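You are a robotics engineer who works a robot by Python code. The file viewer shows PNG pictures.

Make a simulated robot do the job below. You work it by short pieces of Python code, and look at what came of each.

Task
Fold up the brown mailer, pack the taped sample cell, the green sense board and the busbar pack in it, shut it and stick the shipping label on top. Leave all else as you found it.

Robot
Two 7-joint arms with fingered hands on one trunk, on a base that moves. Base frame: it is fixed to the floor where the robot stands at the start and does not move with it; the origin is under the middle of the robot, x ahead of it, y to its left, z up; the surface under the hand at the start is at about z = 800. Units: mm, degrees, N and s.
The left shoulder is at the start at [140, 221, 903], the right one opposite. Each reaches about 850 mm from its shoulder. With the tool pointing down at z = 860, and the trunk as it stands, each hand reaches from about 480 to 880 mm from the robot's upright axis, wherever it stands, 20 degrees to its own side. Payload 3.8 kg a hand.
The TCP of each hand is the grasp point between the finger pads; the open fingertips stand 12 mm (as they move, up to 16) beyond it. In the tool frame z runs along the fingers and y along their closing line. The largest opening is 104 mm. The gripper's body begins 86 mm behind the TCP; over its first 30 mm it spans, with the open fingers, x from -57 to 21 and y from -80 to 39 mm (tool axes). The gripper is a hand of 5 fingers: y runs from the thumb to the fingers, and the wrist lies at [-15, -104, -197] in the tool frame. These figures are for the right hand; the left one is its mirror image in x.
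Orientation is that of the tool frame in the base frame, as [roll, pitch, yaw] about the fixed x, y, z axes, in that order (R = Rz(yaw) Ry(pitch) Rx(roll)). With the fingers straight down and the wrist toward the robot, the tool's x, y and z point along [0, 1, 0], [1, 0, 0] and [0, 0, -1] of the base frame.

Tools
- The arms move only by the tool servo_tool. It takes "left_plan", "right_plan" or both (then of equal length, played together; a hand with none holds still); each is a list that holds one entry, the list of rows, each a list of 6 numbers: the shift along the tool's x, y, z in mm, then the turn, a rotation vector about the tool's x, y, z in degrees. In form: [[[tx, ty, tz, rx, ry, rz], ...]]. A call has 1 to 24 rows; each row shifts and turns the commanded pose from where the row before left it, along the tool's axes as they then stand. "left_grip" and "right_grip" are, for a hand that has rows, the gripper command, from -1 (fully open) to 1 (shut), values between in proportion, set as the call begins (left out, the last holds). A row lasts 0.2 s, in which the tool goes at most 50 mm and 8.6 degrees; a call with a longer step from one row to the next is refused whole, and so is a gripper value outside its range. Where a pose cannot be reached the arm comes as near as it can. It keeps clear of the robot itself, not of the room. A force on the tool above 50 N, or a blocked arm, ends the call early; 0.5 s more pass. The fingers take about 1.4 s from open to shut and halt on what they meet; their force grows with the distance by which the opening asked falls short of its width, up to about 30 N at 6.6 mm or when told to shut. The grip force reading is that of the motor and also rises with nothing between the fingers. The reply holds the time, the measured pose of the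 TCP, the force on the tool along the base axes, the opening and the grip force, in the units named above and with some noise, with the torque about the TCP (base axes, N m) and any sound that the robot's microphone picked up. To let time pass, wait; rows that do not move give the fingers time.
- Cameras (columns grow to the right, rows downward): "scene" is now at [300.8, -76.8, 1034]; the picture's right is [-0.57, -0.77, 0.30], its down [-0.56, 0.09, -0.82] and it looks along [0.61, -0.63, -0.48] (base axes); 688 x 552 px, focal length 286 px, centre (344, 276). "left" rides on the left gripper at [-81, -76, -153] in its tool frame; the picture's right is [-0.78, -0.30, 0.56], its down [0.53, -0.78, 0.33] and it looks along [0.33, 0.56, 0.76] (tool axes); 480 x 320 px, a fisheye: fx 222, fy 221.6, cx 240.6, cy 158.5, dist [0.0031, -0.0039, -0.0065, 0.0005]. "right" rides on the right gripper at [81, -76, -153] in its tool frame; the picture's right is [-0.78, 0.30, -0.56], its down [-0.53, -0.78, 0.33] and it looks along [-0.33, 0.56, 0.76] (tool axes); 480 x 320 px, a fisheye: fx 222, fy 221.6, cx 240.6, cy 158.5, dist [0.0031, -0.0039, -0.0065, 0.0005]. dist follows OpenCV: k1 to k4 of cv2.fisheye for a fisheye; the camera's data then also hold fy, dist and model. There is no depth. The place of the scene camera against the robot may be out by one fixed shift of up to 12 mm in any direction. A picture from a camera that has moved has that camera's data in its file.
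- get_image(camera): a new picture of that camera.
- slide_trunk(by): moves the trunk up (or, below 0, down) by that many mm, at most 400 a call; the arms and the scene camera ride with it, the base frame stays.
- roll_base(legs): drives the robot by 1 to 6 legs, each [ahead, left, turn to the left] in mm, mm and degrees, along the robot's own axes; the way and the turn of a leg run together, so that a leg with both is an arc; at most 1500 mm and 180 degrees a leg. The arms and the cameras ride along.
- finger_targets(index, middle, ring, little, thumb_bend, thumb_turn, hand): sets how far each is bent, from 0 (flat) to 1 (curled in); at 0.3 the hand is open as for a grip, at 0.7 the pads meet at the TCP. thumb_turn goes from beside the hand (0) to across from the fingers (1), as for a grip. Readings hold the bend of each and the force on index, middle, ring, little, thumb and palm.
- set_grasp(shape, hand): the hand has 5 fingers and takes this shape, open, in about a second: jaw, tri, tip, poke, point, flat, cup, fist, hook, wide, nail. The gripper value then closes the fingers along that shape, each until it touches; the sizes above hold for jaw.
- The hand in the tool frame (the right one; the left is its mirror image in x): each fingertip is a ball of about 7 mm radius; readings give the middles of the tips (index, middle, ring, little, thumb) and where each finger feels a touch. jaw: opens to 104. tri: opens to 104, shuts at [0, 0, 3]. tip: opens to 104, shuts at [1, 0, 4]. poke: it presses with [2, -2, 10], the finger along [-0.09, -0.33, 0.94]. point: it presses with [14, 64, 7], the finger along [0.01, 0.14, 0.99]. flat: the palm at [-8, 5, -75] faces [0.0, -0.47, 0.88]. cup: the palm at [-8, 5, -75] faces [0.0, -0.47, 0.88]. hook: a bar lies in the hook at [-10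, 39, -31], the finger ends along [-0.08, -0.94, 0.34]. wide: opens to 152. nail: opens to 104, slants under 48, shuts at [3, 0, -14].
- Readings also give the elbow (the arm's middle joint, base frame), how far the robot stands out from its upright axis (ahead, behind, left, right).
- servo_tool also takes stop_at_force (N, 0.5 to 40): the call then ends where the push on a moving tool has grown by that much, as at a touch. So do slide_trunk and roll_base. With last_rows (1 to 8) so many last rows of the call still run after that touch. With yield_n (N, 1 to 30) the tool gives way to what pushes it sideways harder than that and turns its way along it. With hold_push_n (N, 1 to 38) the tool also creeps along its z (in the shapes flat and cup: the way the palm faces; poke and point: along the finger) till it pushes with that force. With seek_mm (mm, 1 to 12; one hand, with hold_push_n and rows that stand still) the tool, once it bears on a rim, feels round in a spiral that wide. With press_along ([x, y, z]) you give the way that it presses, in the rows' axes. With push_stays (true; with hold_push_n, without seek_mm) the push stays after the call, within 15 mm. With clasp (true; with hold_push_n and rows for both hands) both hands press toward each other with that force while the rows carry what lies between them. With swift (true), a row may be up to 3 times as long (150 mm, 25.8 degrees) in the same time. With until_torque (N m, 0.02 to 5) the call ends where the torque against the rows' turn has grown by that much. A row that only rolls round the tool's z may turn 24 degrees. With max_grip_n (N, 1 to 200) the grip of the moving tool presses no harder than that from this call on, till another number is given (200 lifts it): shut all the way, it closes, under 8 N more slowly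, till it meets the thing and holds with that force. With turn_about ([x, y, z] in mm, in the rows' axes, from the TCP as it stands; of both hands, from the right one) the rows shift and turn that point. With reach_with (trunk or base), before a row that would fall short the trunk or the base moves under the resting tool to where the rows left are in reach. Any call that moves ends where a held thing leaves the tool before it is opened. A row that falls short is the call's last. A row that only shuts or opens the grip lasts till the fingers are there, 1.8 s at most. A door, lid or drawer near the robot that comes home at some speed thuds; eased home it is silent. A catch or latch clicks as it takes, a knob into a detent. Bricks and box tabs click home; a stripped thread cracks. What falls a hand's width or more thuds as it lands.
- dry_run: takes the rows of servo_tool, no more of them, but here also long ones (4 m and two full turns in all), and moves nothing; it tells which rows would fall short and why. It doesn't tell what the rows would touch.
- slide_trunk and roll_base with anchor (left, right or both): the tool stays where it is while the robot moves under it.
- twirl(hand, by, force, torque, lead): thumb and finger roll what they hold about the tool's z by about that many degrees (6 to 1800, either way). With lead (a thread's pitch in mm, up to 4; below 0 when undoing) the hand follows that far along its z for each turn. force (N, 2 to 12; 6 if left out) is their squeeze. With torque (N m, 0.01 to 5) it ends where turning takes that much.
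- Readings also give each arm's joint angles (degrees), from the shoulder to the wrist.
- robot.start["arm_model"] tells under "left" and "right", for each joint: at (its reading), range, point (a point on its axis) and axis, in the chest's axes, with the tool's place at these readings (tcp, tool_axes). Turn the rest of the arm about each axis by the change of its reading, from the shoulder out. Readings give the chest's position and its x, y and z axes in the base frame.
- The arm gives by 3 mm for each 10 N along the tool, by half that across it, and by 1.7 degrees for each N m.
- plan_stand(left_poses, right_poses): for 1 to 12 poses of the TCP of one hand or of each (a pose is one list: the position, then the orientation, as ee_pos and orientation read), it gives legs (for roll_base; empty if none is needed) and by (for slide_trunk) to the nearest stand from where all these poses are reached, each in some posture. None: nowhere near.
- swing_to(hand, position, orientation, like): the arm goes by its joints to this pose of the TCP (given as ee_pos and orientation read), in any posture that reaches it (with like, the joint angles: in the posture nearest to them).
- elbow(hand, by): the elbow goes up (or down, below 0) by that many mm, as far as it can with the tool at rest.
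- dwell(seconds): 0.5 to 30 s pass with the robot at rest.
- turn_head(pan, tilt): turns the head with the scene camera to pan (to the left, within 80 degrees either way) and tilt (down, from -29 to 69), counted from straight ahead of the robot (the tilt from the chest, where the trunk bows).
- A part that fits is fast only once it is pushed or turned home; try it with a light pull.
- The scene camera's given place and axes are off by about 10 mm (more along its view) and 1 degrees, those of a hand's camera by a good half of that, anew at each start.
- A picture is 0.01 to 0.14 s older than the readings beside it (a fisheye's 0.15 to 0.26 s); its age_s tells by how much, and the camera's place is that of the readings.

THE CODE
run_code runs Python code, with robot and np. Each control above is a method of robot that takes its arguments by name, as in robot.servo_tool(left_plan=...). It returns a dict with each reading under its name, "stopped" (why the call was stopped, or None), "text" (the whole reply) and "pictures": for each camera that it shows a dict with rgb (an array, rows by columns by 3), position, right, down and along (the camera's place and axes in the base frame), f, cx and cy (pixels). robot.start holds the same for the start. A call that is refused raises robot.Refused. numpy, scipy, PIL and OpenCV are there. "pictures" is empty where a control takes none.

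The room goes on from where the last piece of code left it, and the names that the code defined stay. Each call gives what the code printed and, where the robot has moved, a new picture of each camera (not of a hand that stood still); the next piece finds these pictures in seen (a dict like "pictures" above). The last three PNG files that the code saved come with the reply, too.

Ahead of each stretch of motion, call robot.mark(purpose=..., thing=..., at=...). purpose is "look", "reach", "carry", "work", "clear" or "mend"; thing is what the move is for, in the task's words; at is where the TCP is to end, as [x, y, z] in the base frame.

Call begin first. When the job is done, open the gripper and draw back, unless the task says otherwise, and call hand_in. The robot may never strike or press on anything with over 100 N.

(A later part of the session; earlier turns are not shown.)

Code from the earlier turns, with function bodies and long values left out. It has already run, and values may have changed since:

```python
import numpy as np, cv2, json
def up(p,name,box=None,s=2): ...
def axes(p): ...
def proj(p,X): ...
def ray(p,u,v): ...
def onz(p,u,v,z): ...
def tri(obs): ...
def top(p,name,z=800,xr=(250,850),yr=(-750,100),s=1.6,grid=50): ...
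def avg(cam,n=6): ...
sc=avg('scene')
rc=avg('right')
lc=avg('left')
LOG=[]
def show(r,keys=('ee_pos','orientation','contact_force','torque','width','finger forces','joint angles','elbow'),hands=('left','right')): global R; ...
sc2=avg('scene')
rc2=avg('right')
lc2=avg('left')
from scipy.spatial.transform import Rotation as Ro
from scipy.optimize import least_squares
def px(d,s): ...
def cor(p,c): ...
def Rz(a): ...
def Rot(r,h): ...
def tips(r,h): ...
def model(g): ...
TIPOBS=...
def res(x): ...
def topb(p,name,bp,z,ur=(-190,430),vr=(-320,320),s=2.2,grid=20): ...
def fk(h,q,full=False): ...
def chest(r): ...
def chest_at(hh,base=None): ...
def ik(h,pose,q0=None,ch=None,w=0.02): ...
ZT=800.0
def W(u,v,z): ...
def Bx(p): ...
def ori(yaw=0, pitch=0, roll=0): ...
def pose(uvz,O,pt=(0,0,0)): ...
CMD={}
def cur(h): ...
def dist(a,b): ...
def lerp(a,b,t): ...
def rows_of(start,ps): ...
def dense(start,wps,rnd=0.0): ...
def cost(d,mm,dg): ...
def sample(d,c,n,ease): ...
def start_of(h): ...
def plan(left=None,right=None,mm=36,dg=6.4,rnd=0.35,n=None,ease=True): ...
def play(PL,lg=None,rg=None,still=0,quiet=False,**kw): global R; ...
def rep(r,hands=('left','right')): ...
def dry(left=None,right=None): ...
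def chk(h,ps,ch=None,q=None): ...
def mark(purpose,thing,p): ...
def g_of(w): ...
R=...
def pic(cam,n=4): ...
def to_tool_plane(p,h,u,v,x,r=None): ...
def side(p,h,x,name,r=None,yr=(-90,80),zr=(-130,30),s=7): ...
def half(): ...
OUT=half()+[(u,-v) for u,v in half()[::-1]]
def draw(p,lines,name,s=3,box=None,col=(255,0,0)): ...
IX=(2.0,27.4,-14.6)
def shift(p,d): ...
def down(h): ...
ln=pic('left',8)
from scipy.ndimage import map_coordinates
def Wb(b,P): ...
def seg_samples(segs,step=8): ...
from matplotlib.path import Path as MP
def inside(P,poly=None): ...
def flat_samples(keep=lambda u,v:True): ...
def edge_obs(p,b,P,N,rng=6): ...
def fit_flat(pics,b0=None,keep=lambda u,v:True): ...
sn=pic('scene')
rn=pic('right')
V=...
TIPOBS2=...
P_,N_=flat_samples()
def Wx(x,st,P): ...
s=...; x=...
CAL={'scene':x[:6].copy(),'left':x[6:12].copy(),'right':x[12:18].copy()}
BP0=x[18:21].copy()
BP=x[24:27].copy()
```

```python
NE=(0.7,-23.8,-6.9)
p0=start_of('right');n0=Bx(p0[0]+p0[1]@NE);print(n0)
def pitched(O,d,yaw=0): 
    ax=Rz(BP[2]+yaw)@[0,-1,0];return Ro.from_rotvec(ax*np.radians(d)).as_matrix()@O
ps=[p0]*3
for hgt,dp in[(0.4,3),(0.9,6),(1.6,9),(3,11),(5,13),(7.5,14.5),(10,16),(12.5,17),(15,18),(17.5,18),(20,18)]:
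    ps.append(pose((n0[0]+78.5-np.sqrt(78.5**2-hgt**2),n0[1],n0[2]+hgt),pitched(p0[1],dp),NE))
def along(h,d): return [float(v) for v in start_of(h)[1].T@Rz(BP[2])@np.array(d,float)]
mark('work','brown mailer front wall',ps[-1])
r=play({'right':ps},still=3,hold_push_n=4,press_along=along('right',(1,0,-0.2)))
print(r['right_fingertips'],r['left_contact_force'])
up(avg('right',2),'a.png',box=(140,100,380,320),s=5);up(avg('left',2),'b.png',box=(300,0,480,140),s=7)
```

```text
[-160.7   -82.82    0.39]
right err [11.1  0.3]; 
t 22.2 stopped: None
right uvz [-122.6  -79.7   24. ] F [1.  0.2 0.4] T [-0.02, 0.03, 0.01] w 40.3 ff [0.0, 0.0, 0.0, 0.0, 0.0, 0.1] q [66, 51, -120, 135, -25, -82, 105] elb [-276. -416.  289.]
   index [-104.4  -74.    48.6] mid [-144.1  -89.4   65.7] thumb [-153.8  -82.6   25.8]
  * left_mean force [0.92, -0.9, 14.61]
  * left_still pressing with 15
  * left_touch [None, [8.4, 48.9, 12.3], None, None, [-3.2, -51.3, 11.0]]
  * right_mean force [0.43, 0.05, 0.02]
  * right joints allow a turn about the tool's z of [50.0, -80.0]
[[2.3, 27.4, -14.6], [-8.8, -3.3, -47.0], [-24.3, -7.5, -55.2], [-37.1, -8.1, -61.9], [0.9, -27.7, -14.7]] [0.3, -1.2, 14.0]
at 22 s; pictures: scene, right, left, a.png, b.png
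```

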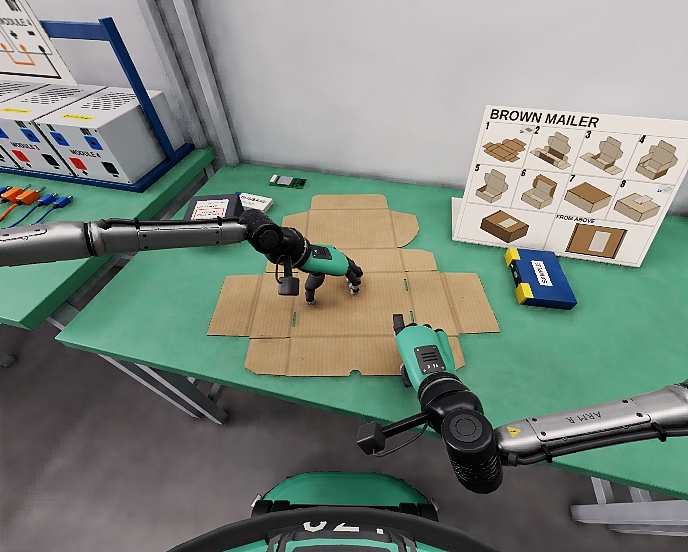

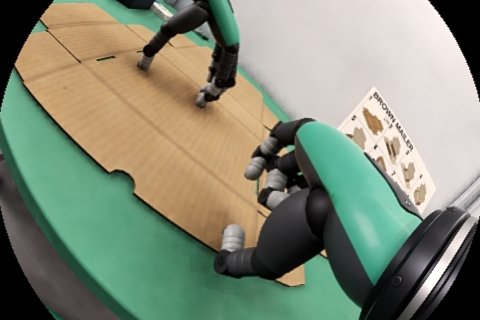

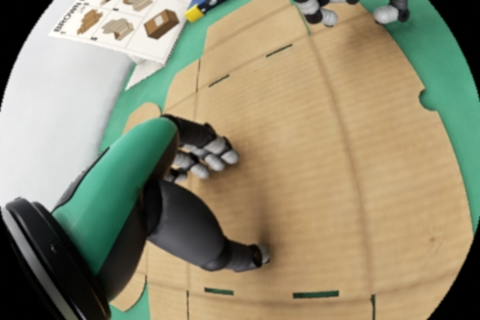

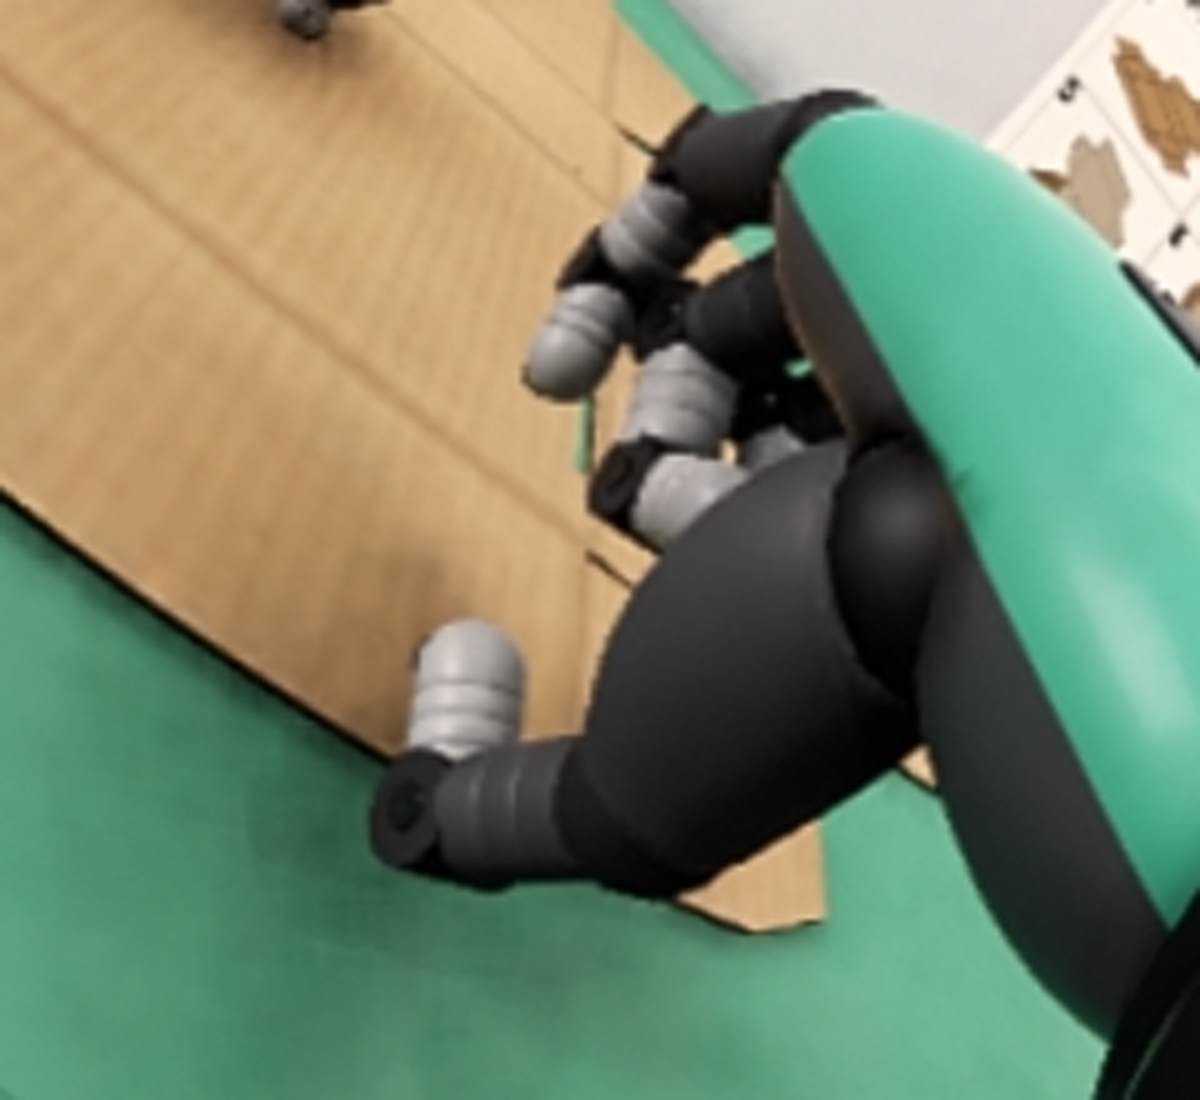

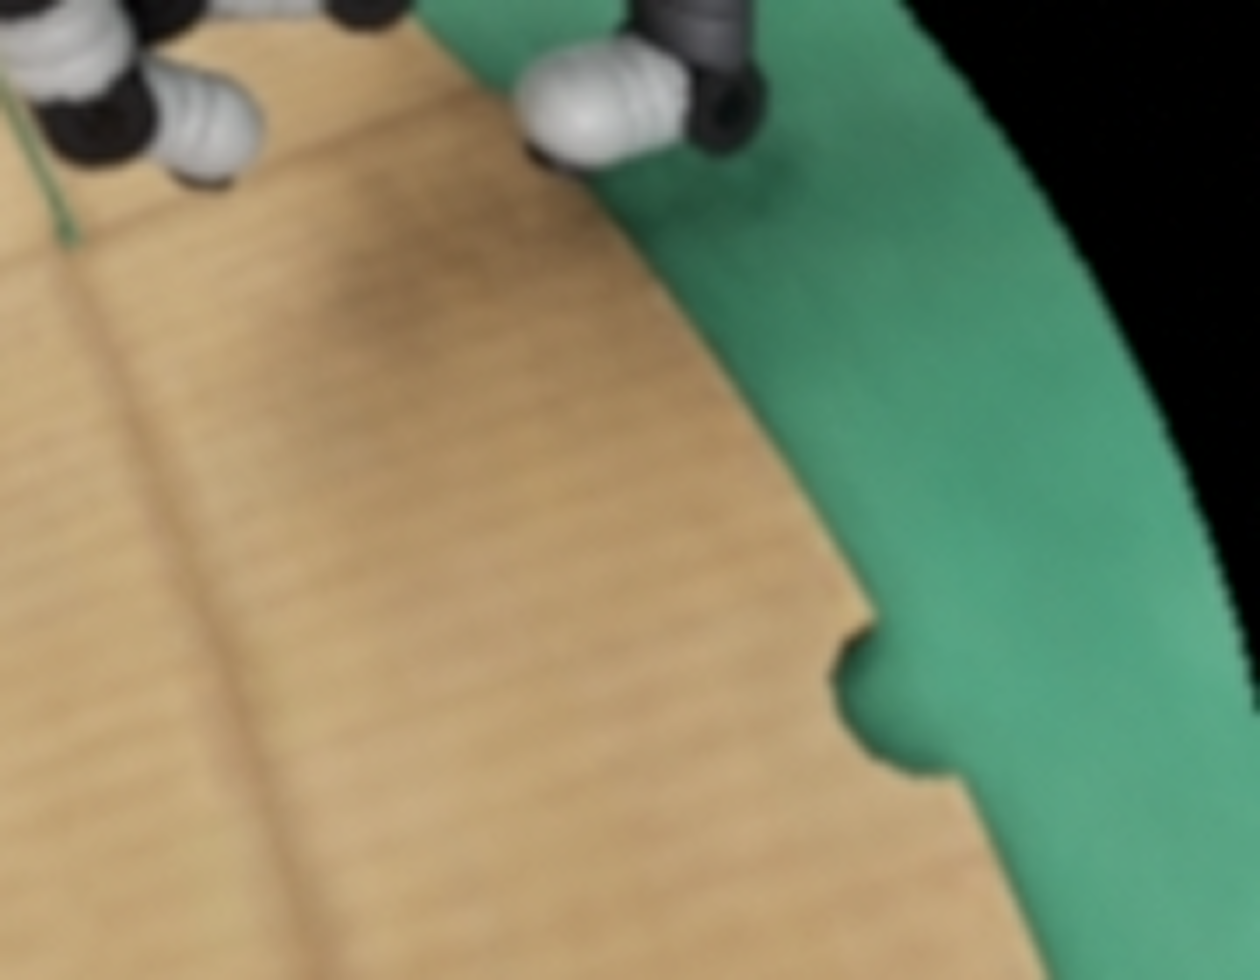

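```python
sn=pic('scene');rn=pic('right');ln=pic('left')
print(fit_flat([sn,rn,ln],keep=lambda u,v:u>-83))
for p in(sn,rn,ln): print(fit_flat([p],keep=lambda u,v:u>-83))
b=fit_flat([sn,rn,ln],keep=lambda u,v:u>-83)[0]
P,N=flat_samples(lambda u,v:u<-150 and abs(v)<170)
for p in(sn,rn,ln):
    o=[np.array(z) for z in zip(*edge_obs(p,b,P,N,7))]
    f=lambda a:((proj(p,Wb(b,o[0]+[0,0,a[0]]))-o[1])*o[2]).sum(1)
    s=least_squares(f,[0.],loss='soft_l1');print('edge lift',s.x,len(s.fun))
ol=[[Wb(b,[u,v,2.2]) for u,v in OUT]]
draw(rn,ol,'b.png');draw(ln,ol,'c.png')
```

```text
(array([ 412.83, -505.99,    5.91]), 307, 0.16920330142681306)
(array([ 412.94, -505.84,    5.86]), 169, 0.1688893896469315)
(array([ 415.02, -507.52,    6.46]), 67, 0.1643344983894317)
(array([ 412.3 , -507.05,    6.07]), 67, 0.16367527478314214)
edge lift [-0.9] 29
edge lift [1.66] 27
edge lift [2.61] 21
at 22 s; pictures: b.png, c.png
```

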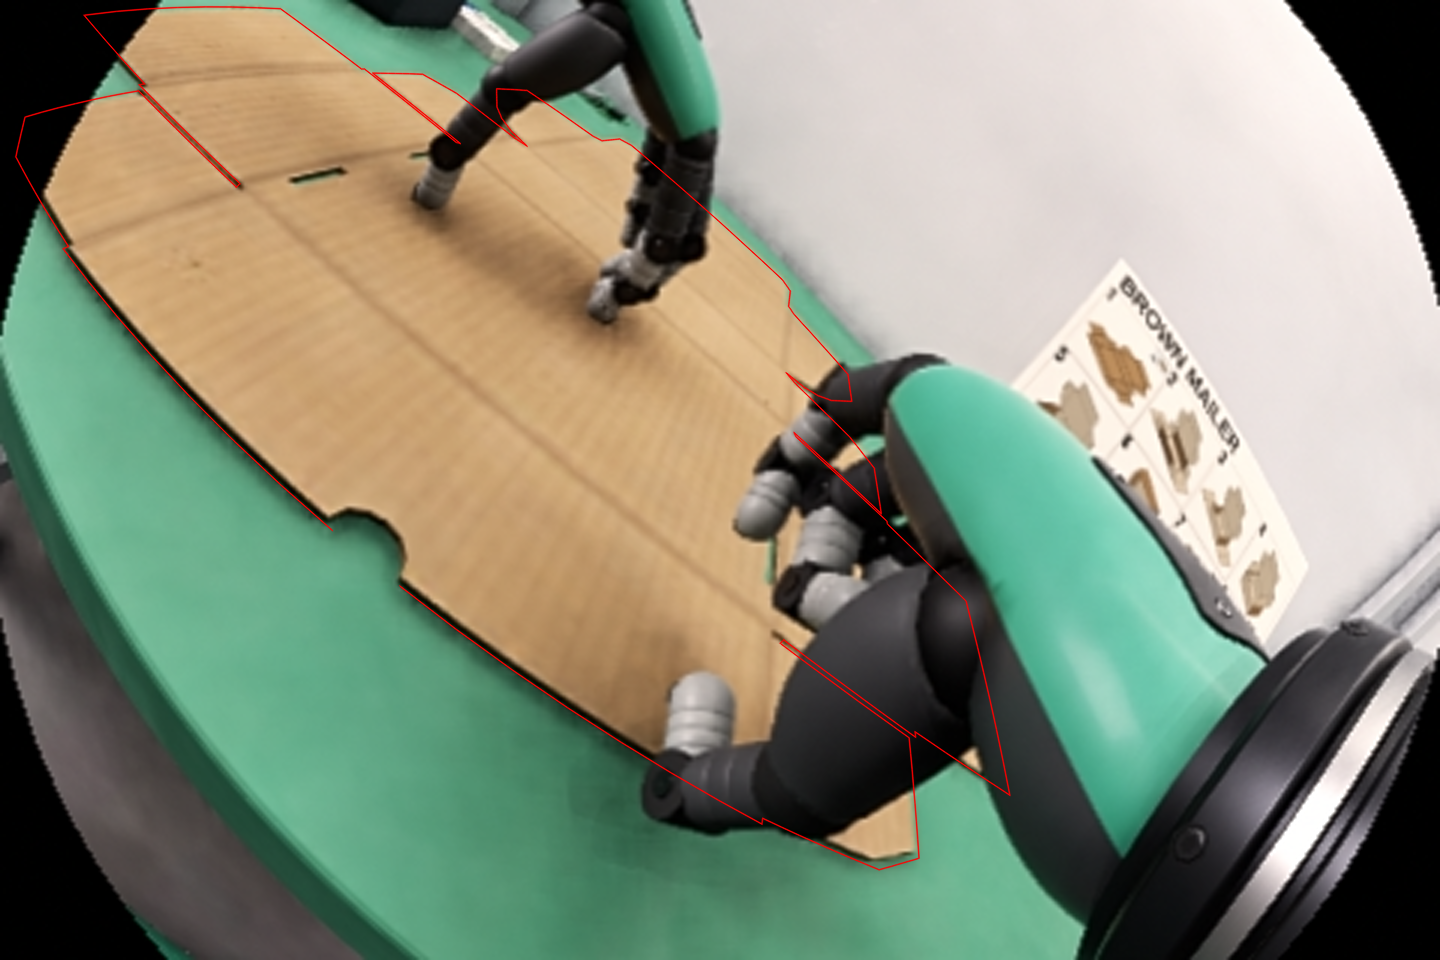

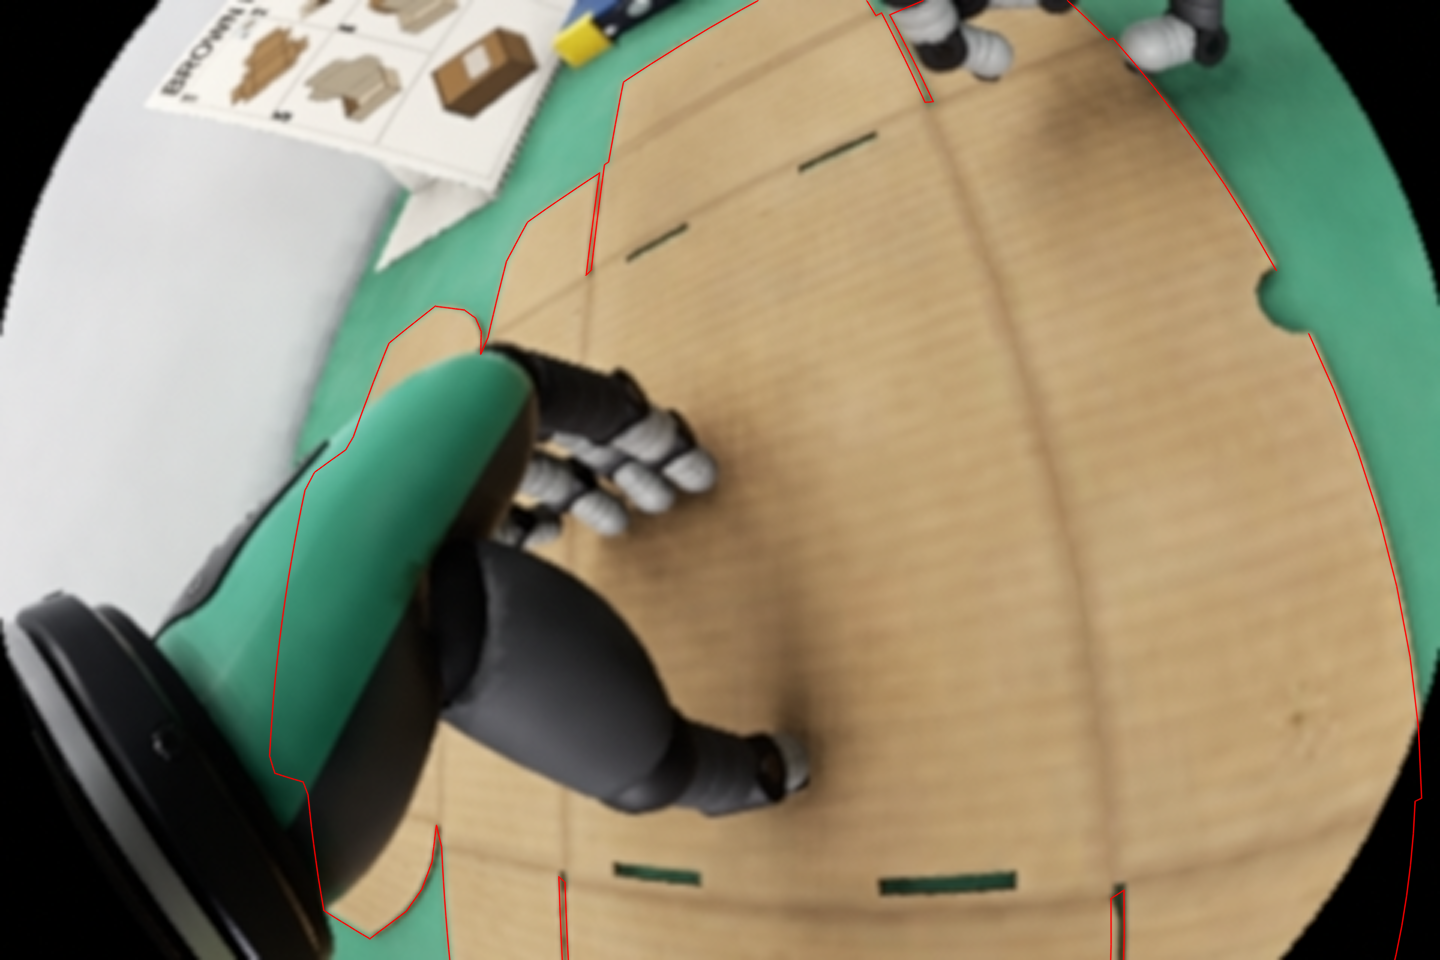

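```python
BP=b.copy()
topb(sn,'a.png',BP,800,ur=(-400,0),vr=(-500,560),s=1.4,grid=50)
topb(rn,'b.png',BP,800,ur=(-300,-100),vr=(-200,300),s=2.8,grid=20)
topb(cor(sc2,CAL['scene']),'c.png',BP,800,ur=(-400,0),vr=(-500,560),s=1.4,grid=50)
```

```text
at 22 s; pictures: a.png, b.png, c.png
```

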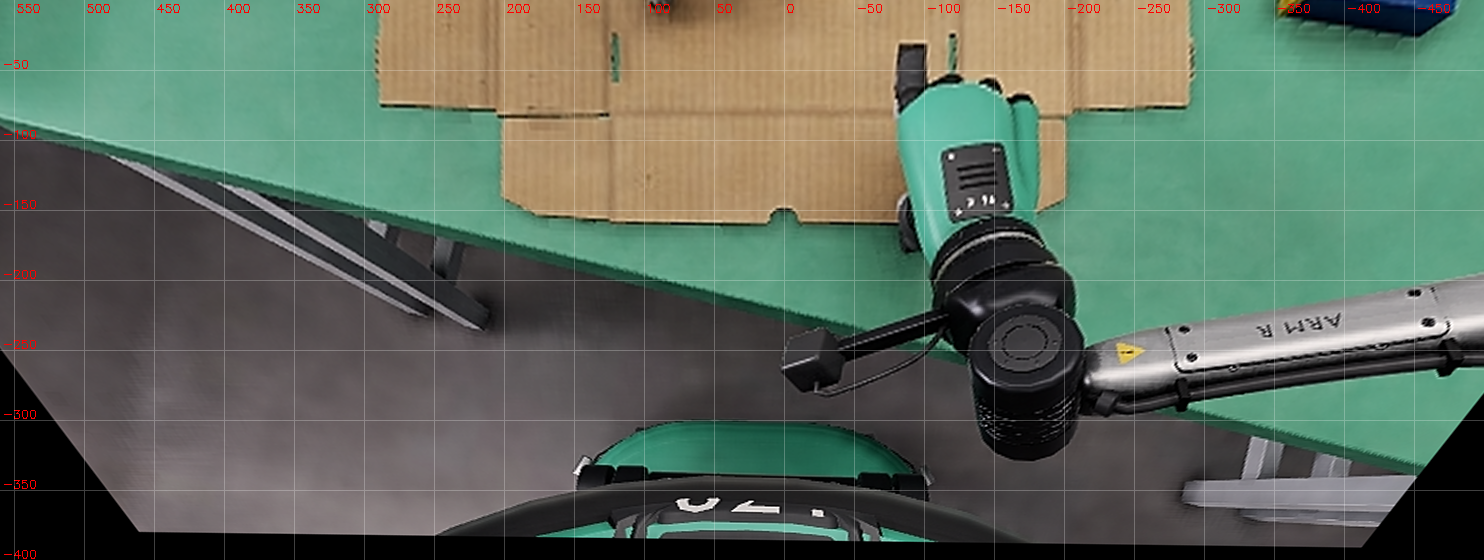

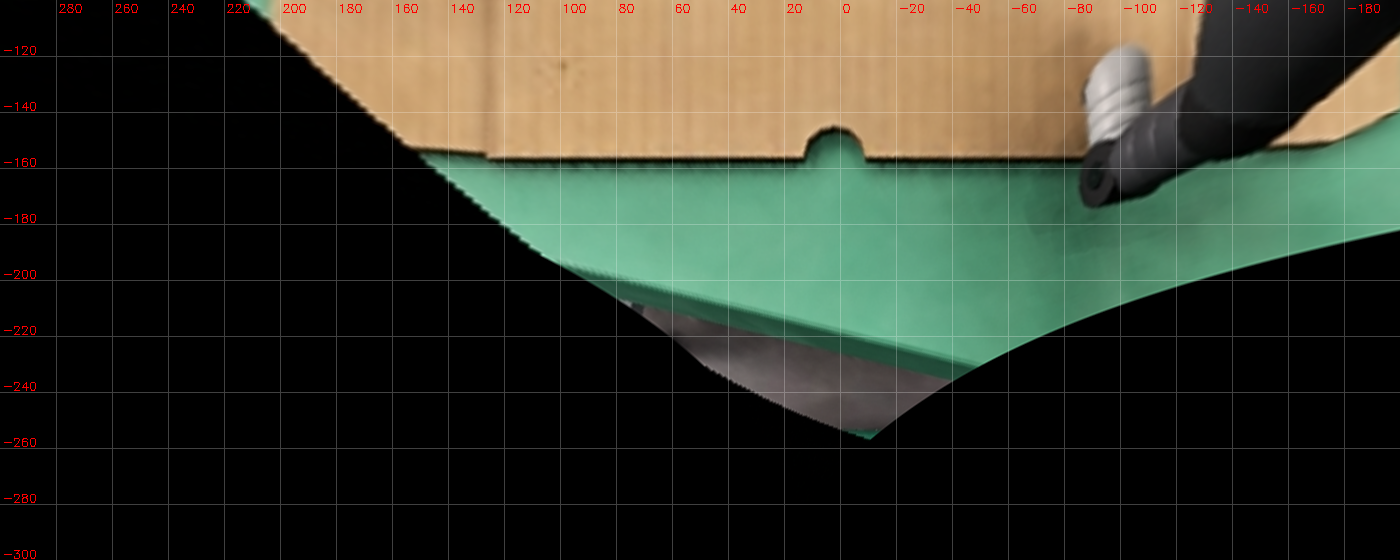

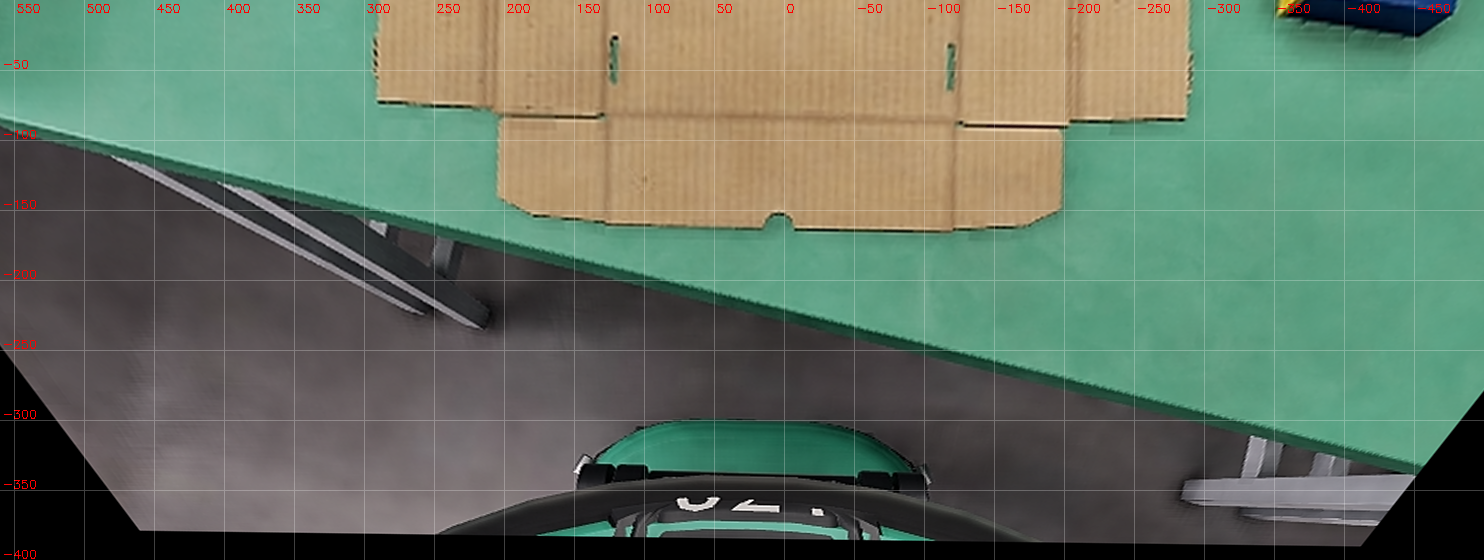

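```python
lp=cur('left');tgt=Rz(-13.85)@(lp[0]-[BP[0],BP[1],0])+[236.5,-481.4,0]
mark('work','brown mailer',tgt)
r=play({'left':[start_of('left')]*3},hold_push_n=7,push_stays=True,quiet=True)
r=robot.roll_base(legs=[[-173.8,131.4,-13.85]]);R=r;LOG.append(r);CMD.clear()
BP=np.array([236.5,-481.4,-7.95]);rep(r);print(r['robot x, y, heading'])
sn=pic('scene');print(fit_flat([sn],keep=lambda u,v:u>-30))
topb(sn,'a.png',BP,802,ur=(-250,650),vr=(-560,560),s=1.25,grid=50)
```

```text
t 25.0 stopped: None
left uvz [ 5.  48.1 14.7] F [-0.9  0.8  7.3] T [-0.13, -0.06, -0.07] w 79.1 ff [0.0, 5.8, 0.0, 0.0, 1.7, 0.0] q [81, 38, -103, 93, 90, -33, -20] elb [-192.  401.  333.]
   index [13.6  2.7 10.4] mid [29.   8.8 11.5] thumb [-9.4 91.1 11.9]
right uvz [-126.8  -76.8   22.7] F [1.2 0.3 0.4] T [0.01, 0.0, 0.03] w 40.3 ff [0.1, 0.0, 0.0, 0.1, 0.0, 0.0] q [66, 52, -120, 135, -25, -82, 105] elb [-282. -408.  292.]
   index [-108.4  -71.3   47.2] mid [-148.3  -86.3   64.4] thumb [-158.   -79.4   24.5]
  * left_touch [None, [8.3, 44.7, 11.5], None, None, [-3.7, -51.6, 11.0]]
[-232.5, -380.0, -9.7]
(array([ 266.18, -492.65,   -6.53]), 19, 0.5068783053280828)
at 25 s; pictures: scene, right, left, a.png
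```

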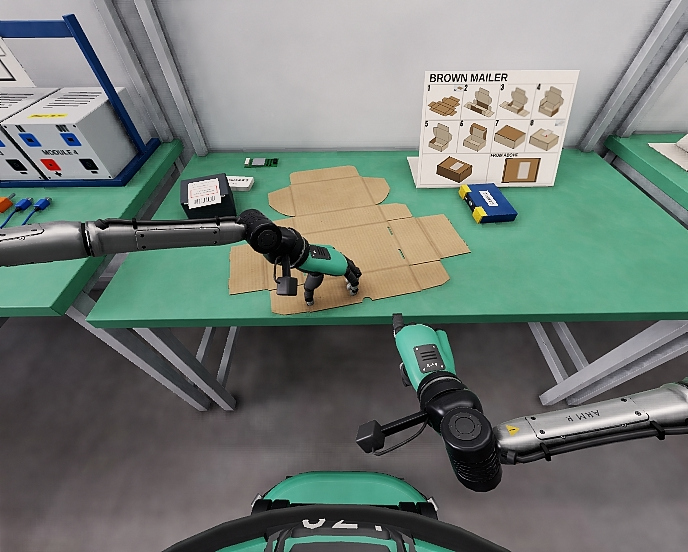

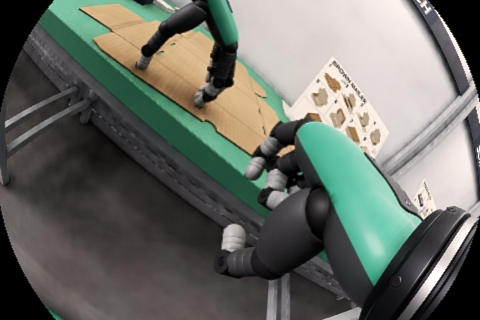

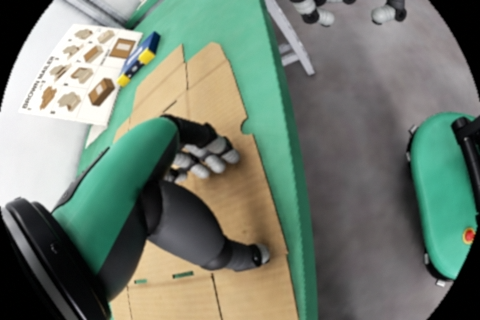

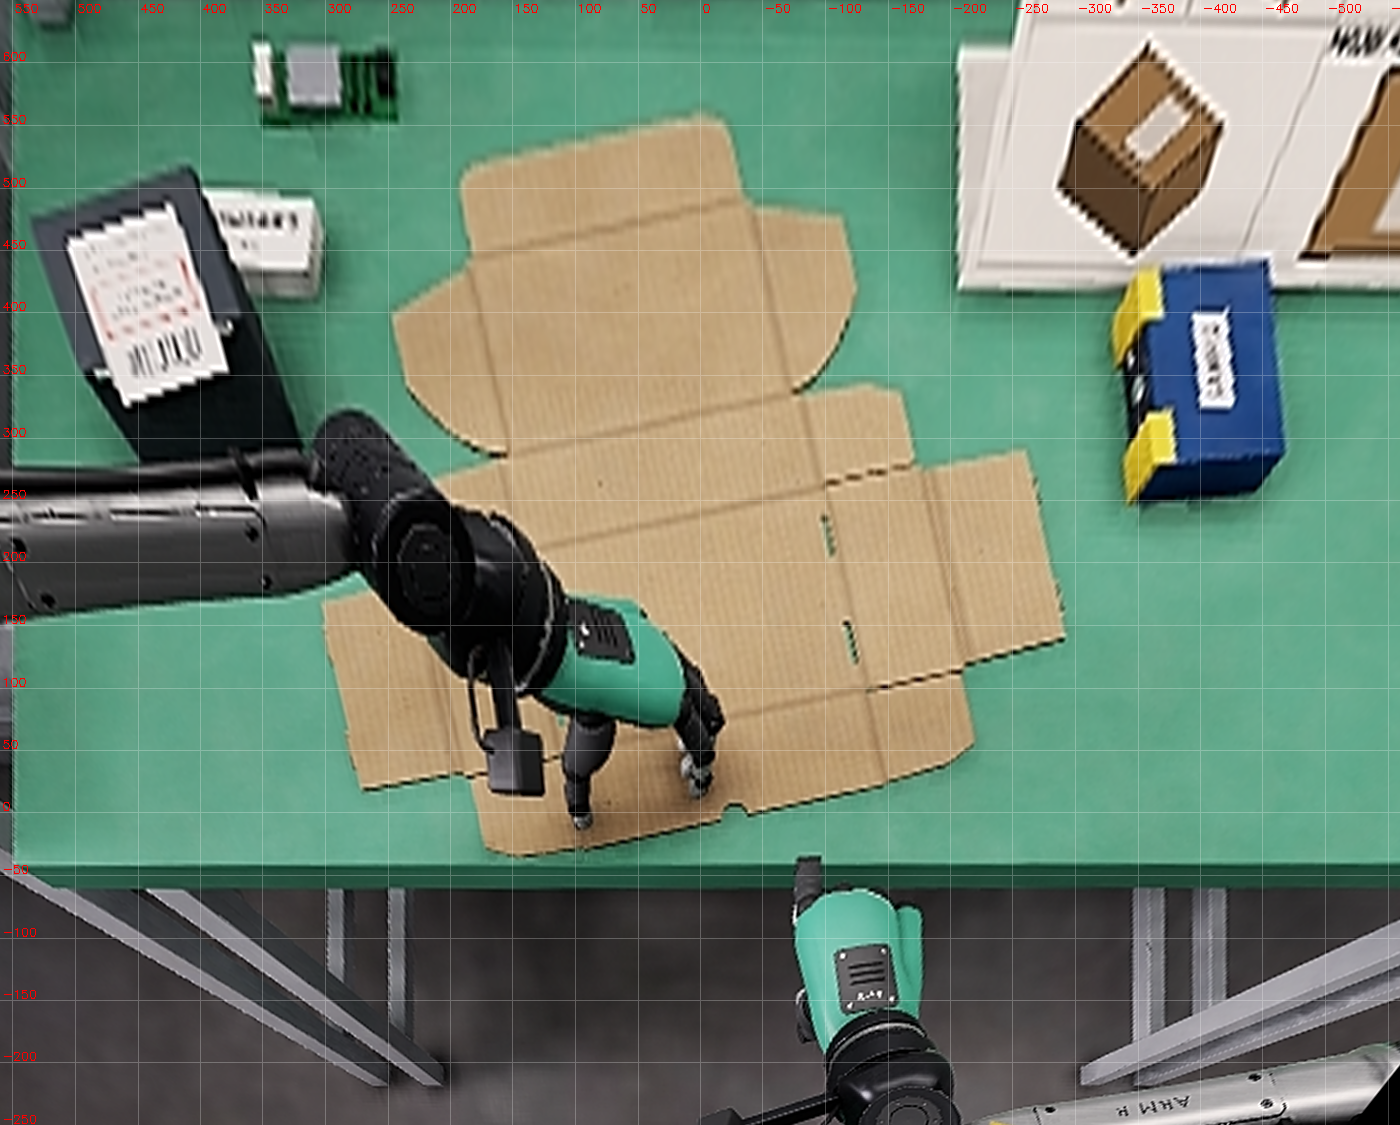

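```python
g=W(157,4,0);ln=pic('left');rn=pic('right')
b,n_,e_=fit_flat([sn],[g[0],g[1],3.25]);print(b,n_,e_,fit_flat([ln],b),fit_flat([rn],b))
# bench edge: light-green to dark-green step
im=topb(sn,None,BP,800,ur=(-70,-15),vr=(-560,480),s=2,grid=0)[...,1].astype(float)
vs=480-np.arange(im.shape[1])/2;pts=[]
for j in range(0,im.shape[1]-20,20):
    c=im[:,j:j+20].mean(1);d=c[:-3]-c[3:];i=np.argmax(d[:70])
    if c[:20].mean()>130 and d[i]>20: pts.append((vs[j+10],-15-(i+1.5)/2))
pts=np.array(pts);k=np.polyfit(pts[:,0],pts[:,1],1);ok=abs(np.polyval(k,pts[:,0])-pts[:,1])<2;k=np.polyfit(pts[ok,0],pts[ok,1],1);print(k*[57.3,1],ok.sum(),len(ok))
EDGE_P=W(k[1],0,0);EDGE_A=BP[2]-np.degrees(np.arctan(k[0]));print(EDGE_P,EDGE_A)
BNOW=b.copy();print(Bx([b[0],b[1],800]))
BP=np.r_[(EDGE_P+Rz(EDGE_A)@[35,8,0])[:2],EDGE_A];print(BP,Bx([*R['robot x, y, heading'][:2],800]))
for v in(250,-235): print(Bx(Wb(BNOW,[78,v,0])))
```

```text
[ 388.9  -496.88    4.26] 229 0.14281881073318875 (array([ 387.9 , -498.47,    4.27]), 90, 0.11172938624405407) (array([ 388.1 , -498.21,    4.47]), 108, 0.18136765761249093)
[ -0.09 -40.08] 87 92
[ 196.81 -475.86  800.  ] -7.860936872772005
[153.08   5.75   0.  ]
[ 232.57 -472.72   -7.86] [-473.38   28.24    0.  ]
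[181.95 258.25   0.  ]
[ 283.75 -215.94    0.  ]
at 25 s; pictures: none, as the robot has not moved
```

```python
LI=(-5.6,46.6,3.9);RIo=(0.5,58.2,3.2)
aL=Bx(Wb(BNOW,[78+13,236,0]));aR=Bx(Wb(BNOW,[78+12,-228,0]));print(aL,aR)
l0=cur('left')
pl=[shift(l0,(5,5,22)),pose((aL[0],aL[1],32),ori(10,-4),LI),pose((aL[0],aL[1],10.5),ori(10,-4),LI)]
pr=[pose((60,-200,55),ori(0,0),RIo),pose((aR[0],aR[1],32),ori(-2,-3),RIo),pose((aR[0],aR[1],10.5),ori(-2,-3),RIo)]
PL=plan(pl,pr,mm=34,rnd=0.3)
def dryP(PL):
    n=len(next(iter(PL.values())));idx=np.unique(np.round(np.linspace(0,n-1,min(n,24))).astype(int))
    t=robot.dry_run(**{h+'_plan':[rows_of(start_of(h),[PL[h][i] for i in idx])] for h in PL})['text']
    print(n,'rows;',' | '.join(l for l in t.split('\n') if 'fingertips' not in l));return 'fall short' not in t
def trace(h,ps,pt): print(h,[Bx(p[0]+p[1]@np.array(pt)).round().tolist() for p in ps])
dryP(PL);chk('right',pr);trace('left',PL['left'],(-0.3,-48.3,2.9));trace('right',PL['right'],(0.6,-59.5,2.1))
```

```text
[197.6  247.29   0.  ] [ 294.01 -206.58    0.  ]
14 rows; every row is in reach
right err 0.0 [  86.   64. -105.  118.   37.  -55.   73.] elb [-302. -453.  367.] wr [-103. -216.  255.]
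right err 0.1 [ 79.  19. -87.  36.  69. -44.  25.] elb [-173. -273.  322.] wr [ 141. -217.  241.]
right err 0.0 [ 77.  16. -86.  30.  70. -42.  22.] elb [-172. -258.  312.] wr [ 142. -217.  219.]
left [[-0.0, 93.0, 30.0], [5.0, 103.0, 32.0], [10.0, 115.0, 34.0], [16.0, 127.0, 35.0], [23.0, 141.0, 35.0], [32.0, 155.0, 36.0], [41.0, 169.0, 37.0], [52.0, 183.0, 37.0], [62.0, 196.0, 38.0], [73.0, 207.0, 38.0], [83.0, 217.0, 38.0], [92.0, 226.0, 38.0], [101.0, 234.0, 36.0], [104.0, 236.0, 18.0]]
right [[-161.0, -105.0, 3.0], [-146.0, -119.0, 11.0], [-129.0, -135.0, 20.0], [-108.0, -154.0, 30.0], [-85.0, -175.0, 42.0], [-53.0, -191.0, 50.0], [-15.0, -199.0, 52.0], [23.0, -201.0, 50.0], [60.0, -201.0, 48.0], [93.0, -201.0, 45.0], [123.0, -202.0, 43.0], [149.0, -202.0, 40.0], [172.0, -202.0, 36.0], [177.0, -202.0, 18.0]]
at 25 s; pictures: scene
```

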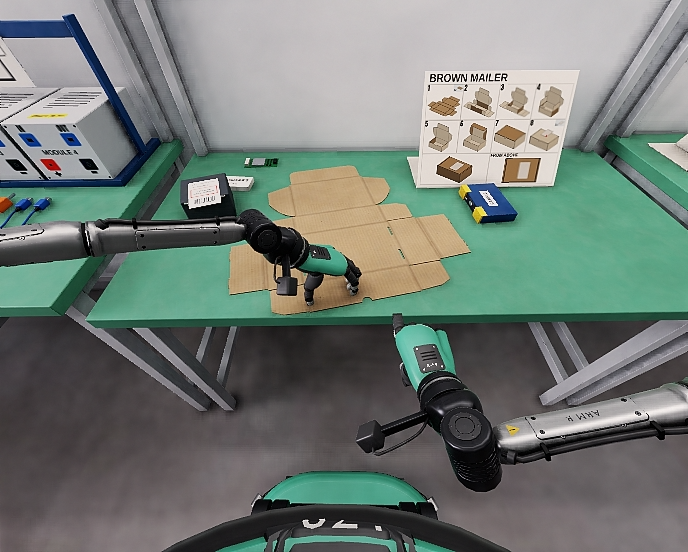

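```python
mark('mend','brown mailer',pr[-1])
r=play(PL,rg=-1)
rn=pic('right');ln=pic('left');sn=pic('scene');print(fit_flat([sn],BNOW))
print(r['left_fingertips'],r['right_fingertips'])
```

```text
left err [1.2 0.2]; right err [3.4 0.3]; 
t 28.3 stopped: None
left uvz [150.  244.9  17.1] F [-0.4 -1.3 -0.6] T [-0.02, 0.0, 0.01] w 82.9 ff [0.0, 0.1, 0.1, 0.1, 0.0, 0.0] q [82, 43, -100, 78, 52, -51, 65] elb [-200.  414.  340.]
   index [197.1 247.7  10.5] mid [193.9 263.5   9.7] thumb [102.4 237.   17.1]
right uvz [ 235.  -201.8   16.8] F [0.9 0.4 0.5] T [0.02, 0.04, 0.04] w 98.2 ff [0.0, 0.0, 0.0, 0.0, 0.0, 0.1] q [81, 17, -99, 32, 80, -39, 24] elb [-167. -260.  324.]
   index [ 293.2 -203.4   10.6] mid [ 233.9 -210.7   63.9] thumb [ 175.7 -199.4   18.1]
  * left joints allow a turn about the tool's z of [80.0, -80.0]
  * right joints allow a turn about the tool's z of [30.0, -10.0]
(array([ 389.17, -496.82,    4.23]), 222, 0.17010676602778405)
[[-5.5, 47.2, 3.4], [10.6, 46.8, 4.2], [26.6, 48.1, -1.1], [42.9, 47.9, -14.5], [0.5, -48.2, 3.3]] [[0.2, 58.4, 3.2], [-8.8, -3.3, -47.0], [-24.3, -7.5, -55.2], [-37.1, -8.1, -61.9], [0.6, -59.4, 1.7]]
at 28 s; pictures: scene, right, left
```

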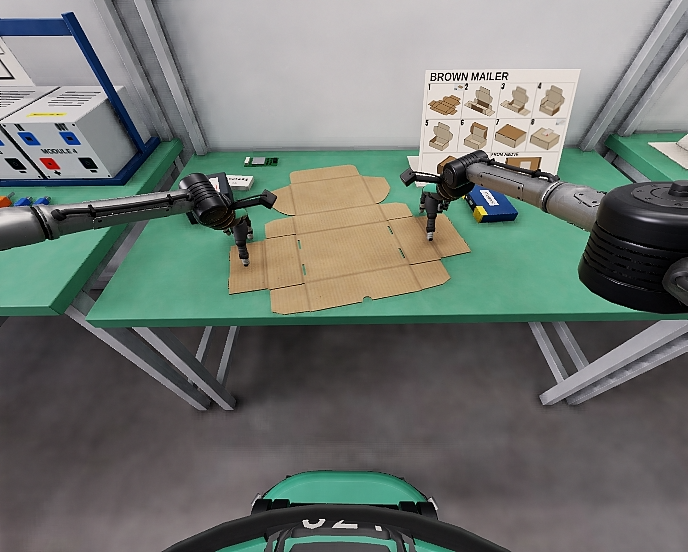

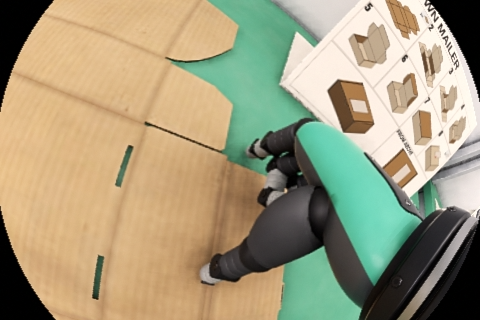

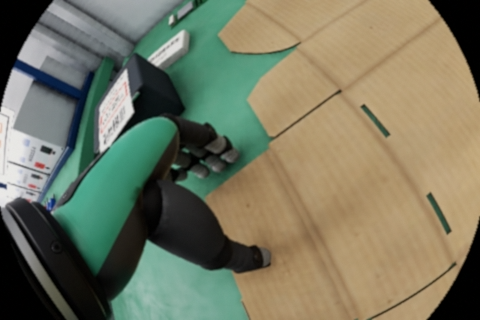

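```python
CMD.clear();l0=cur('left');r0=cur('right')
zl=Bx(l0[0]+l0[1]@LI)[2];zr=Bx(r0[0]+r0[1]@RIo)[2]
PLl=[l0,l0];PLr=[r0,r0]
for t in [0.0,0.02,0.06,0.12,0.2,0.3,0.4,0.5,0.6,0.7,0.8,0.88,0.94,0.98,1.0]:
    bb=BNOW+(BP-BNOW)*t
    a=Bx(Wb(bb,[83.2,236,zl]));c=Bx(Wb(bb,[83.5,-226,zr]))
    PLl.append(pose(a,ori(10*(1-t),-4),LI));PLr.append(pose(c,ori(-2,-3),RIo))
PL={'left':PLl,'right':PLr}
if dryP(PL):
    mark('work','brown mailer',PLr[-1])
    r=play(PL,hold_push_n=2.5)
    sn=pic('scene');print(fit_flat([sn],BP,keep=lambda u,v:u>-30),BP)
    topb(sn,'a.png',BP,802,ur=(-250,550),vr=(-560,560),s=1.25,grid=50)
```

```text
17 rows; every row is in reach
left err [2.1 0.3]; right err [5.  0.4]; 
t 32.3 stopped: None
left uvz [ 36.6 242.4  15.3] F [0.9 0.3 3.3] T [-0.01, -0.16, -0.01] w 81.4 ff [0.6, 2.3, 0.0, 0.1, 0.0, 0.1] q [79, 60, -101, 107, 41, -52, 68] elb [-262.  480.  348.]
   index [ 82.4 236.2   8.8] mid [ 82.5 253.4   8.1] thumb [-11.7 243.   15.4]
right uvz [  26.  -224.1   11.9] F [-0.2 -0.4  0. ] T [0.0, -0.06, 0.02] w 99.7 ff [0.9, 0.0, 0.0, 0.0, 0.0, 0.1] q [81, 60, -105, 106, 40, -50, 70] elb [-290. -443.  349.]
   index [  80.1 -225.7    5.4] mid [  24.6 -232.9   59. ] thumb [ -33.3 -221.2   13. ]
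  * left_touch [[-6.5, 44.0, 8.4], [8.1, 45.9, 12.3], None, None, None]
  * right_touch [[1.2, 54.8, 10.7], None, None, None, None]
  * left joints allow a turn about the tool's z of [30.0, -140.0]
  * right joints allow a turn about the tool's z of [140.0, -30.0]
(array([ 233.09, -473.28,   -8.46]), 130, 0.13245140266398825) [ 232.57 -472.72   -7.86]
at 32 s; pictures: scene, right, left, a.png
```

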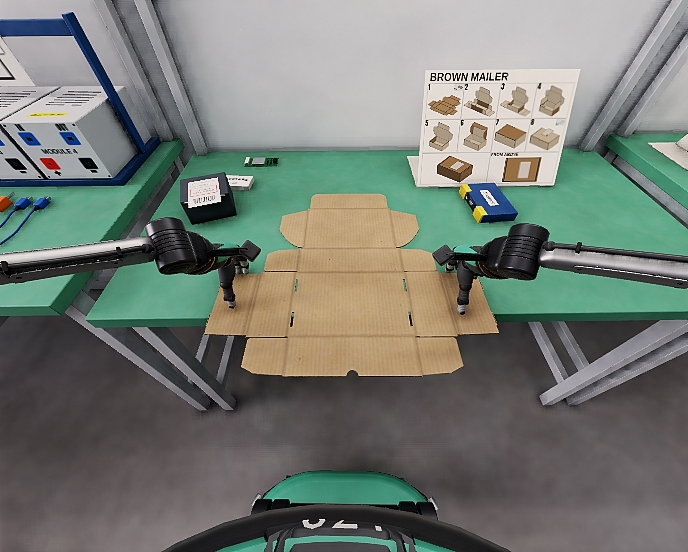

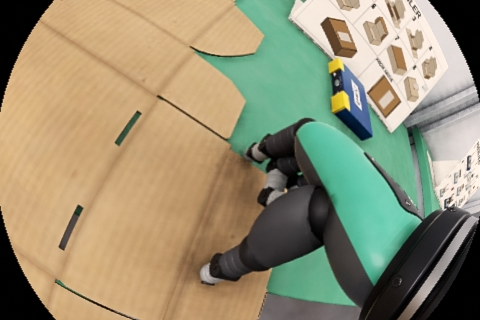

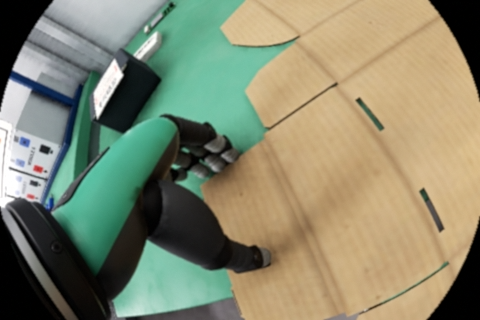

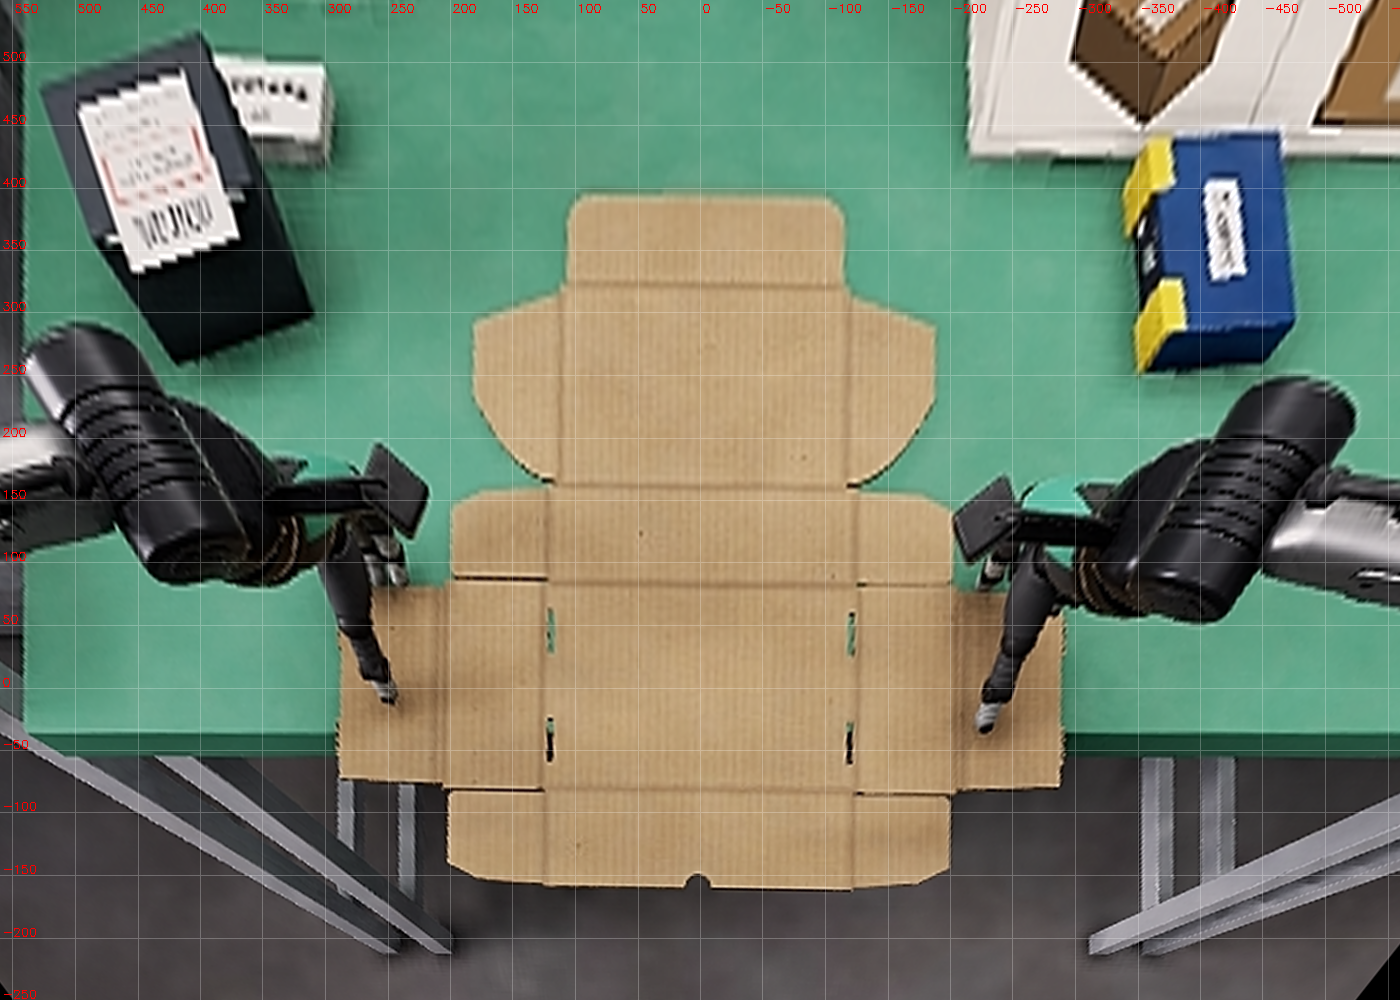

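```python
BP=np.array([233.1,-473.3,-8.46]);UE=-35.6
l0=cur('left');r0=cur('right')
pl=[shift(l0,(4,0,22)),pose((-20,25,38),ori(0,0)),pose((-20,25,17),ori(0,0))]
pr=[shift(r0,(6,-2,25)),pose((262,-238,92),ori(0,8),IX)]
PL=plan(pl,pr,mm=32,rnd=0.3)
if dryP(PL):
    mark('reach','brown mailer',pl[-1])
    r=play(PL,rg=g_of(46))
    print(r['right_fingertips'])
    def about(p,pt,axis,deg):
        Q=Ro.from_rotvec(Rz(BP[2])@np.array(axis,float)*np.radians(deg)).as_matrix();c=W(*pt);return (c+Q@(p[0]-c),Q@p[1])
    l0=start_of('left');lc_=shift(l0,(0,0,-3.5))
    ps=[l0]*3+[shift(about(lc_,(UE,0,0),(0,-1,0),a),(-3.5*np.sin(np.radians(a)),0,3.5*np.cos(np.radians(a)))) for a in(1.5,4.5,8.5,12.5,16.5,19.5,21)]
    mark('work','brown mailer',ps[-1])
    r=play({'left':ps},still=1,hold_push_n=10,push_stays=True)
```

```text
9 rows; every row is in reach
left err [1.5 0.5]; right err [1.4 0.3]; 
t 34.8 stopped: None
left uvz [-20.   25.7  15.7] F [-0.1 -1.   0.9] T [-0.02, -0.06, 0.0] w 81.6 ff [0.0, 0.5, 0.1, 0.1, 0.0, 0.0] q [74, 29, -100, 108, 28, -76, 93] elb [-184.  351.  298.]
   index [27.7 20.6 11.9] mid [27.1 37.3 11.8] thumb [-68.2  25.9  12.6]
right uvz [ 237.3 -241.1   72.9] F [ 1.  -0.4  0.8] T [-0.01, -0.01, -0.04] w 46.2 ff [0.1, 0.1, 0.0, 0.2, 0.0, 0.0] q [84, 34, -99, 57, 62, -34, 41] elb [-192. -346.  348.]
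   index [ 265.  -240.1   91.1] mid [ 227.6 -250.3  119.7] thumb [ 204.8 -239.9   82.2]
  * left_touch [None, [8.2, 48.2, 11.5], None, None, None]
  * left joints allow a turn about the tool's z of [60.0, -110.0]
  * right joints allow a turn about the tool's z of [60.0, -10.0]
[[1.1, 30.0, -14.3], [-9.0, -3.2, -47.7], [-24.6, -7.3, -55.8], [-35.8, -7.9, -62.7], [1.2, -30.9, -13.6]]
left err [3.  0.6]; 
t 37.6 stopped: None
left uvz [-27.6  26.5  18.9] F [-1.4  1.4 13. ] T [0.07, 0.22, -0.03] w 79.4 ff [0.1, 3.4, 0.1, 0.0, 8.8, 0.0] q [69, 29, -107, 113, -2, -85, 106] elb [-197.  350.  273.]
   index [18.4 21.4 32.2] mid [19.6 37.6 31.4] thumb [-70.8  26.9   0.1]
  * left_still pressing with 10
  * left_touch [None, [11.1, 48.0, 12.3], None, None, [-4.1, -53.0, 10.9]]
  * left joints allow a turn about the tool's z of [100.0, -60.0]
at 38 s; pictures: scene, right, left
```

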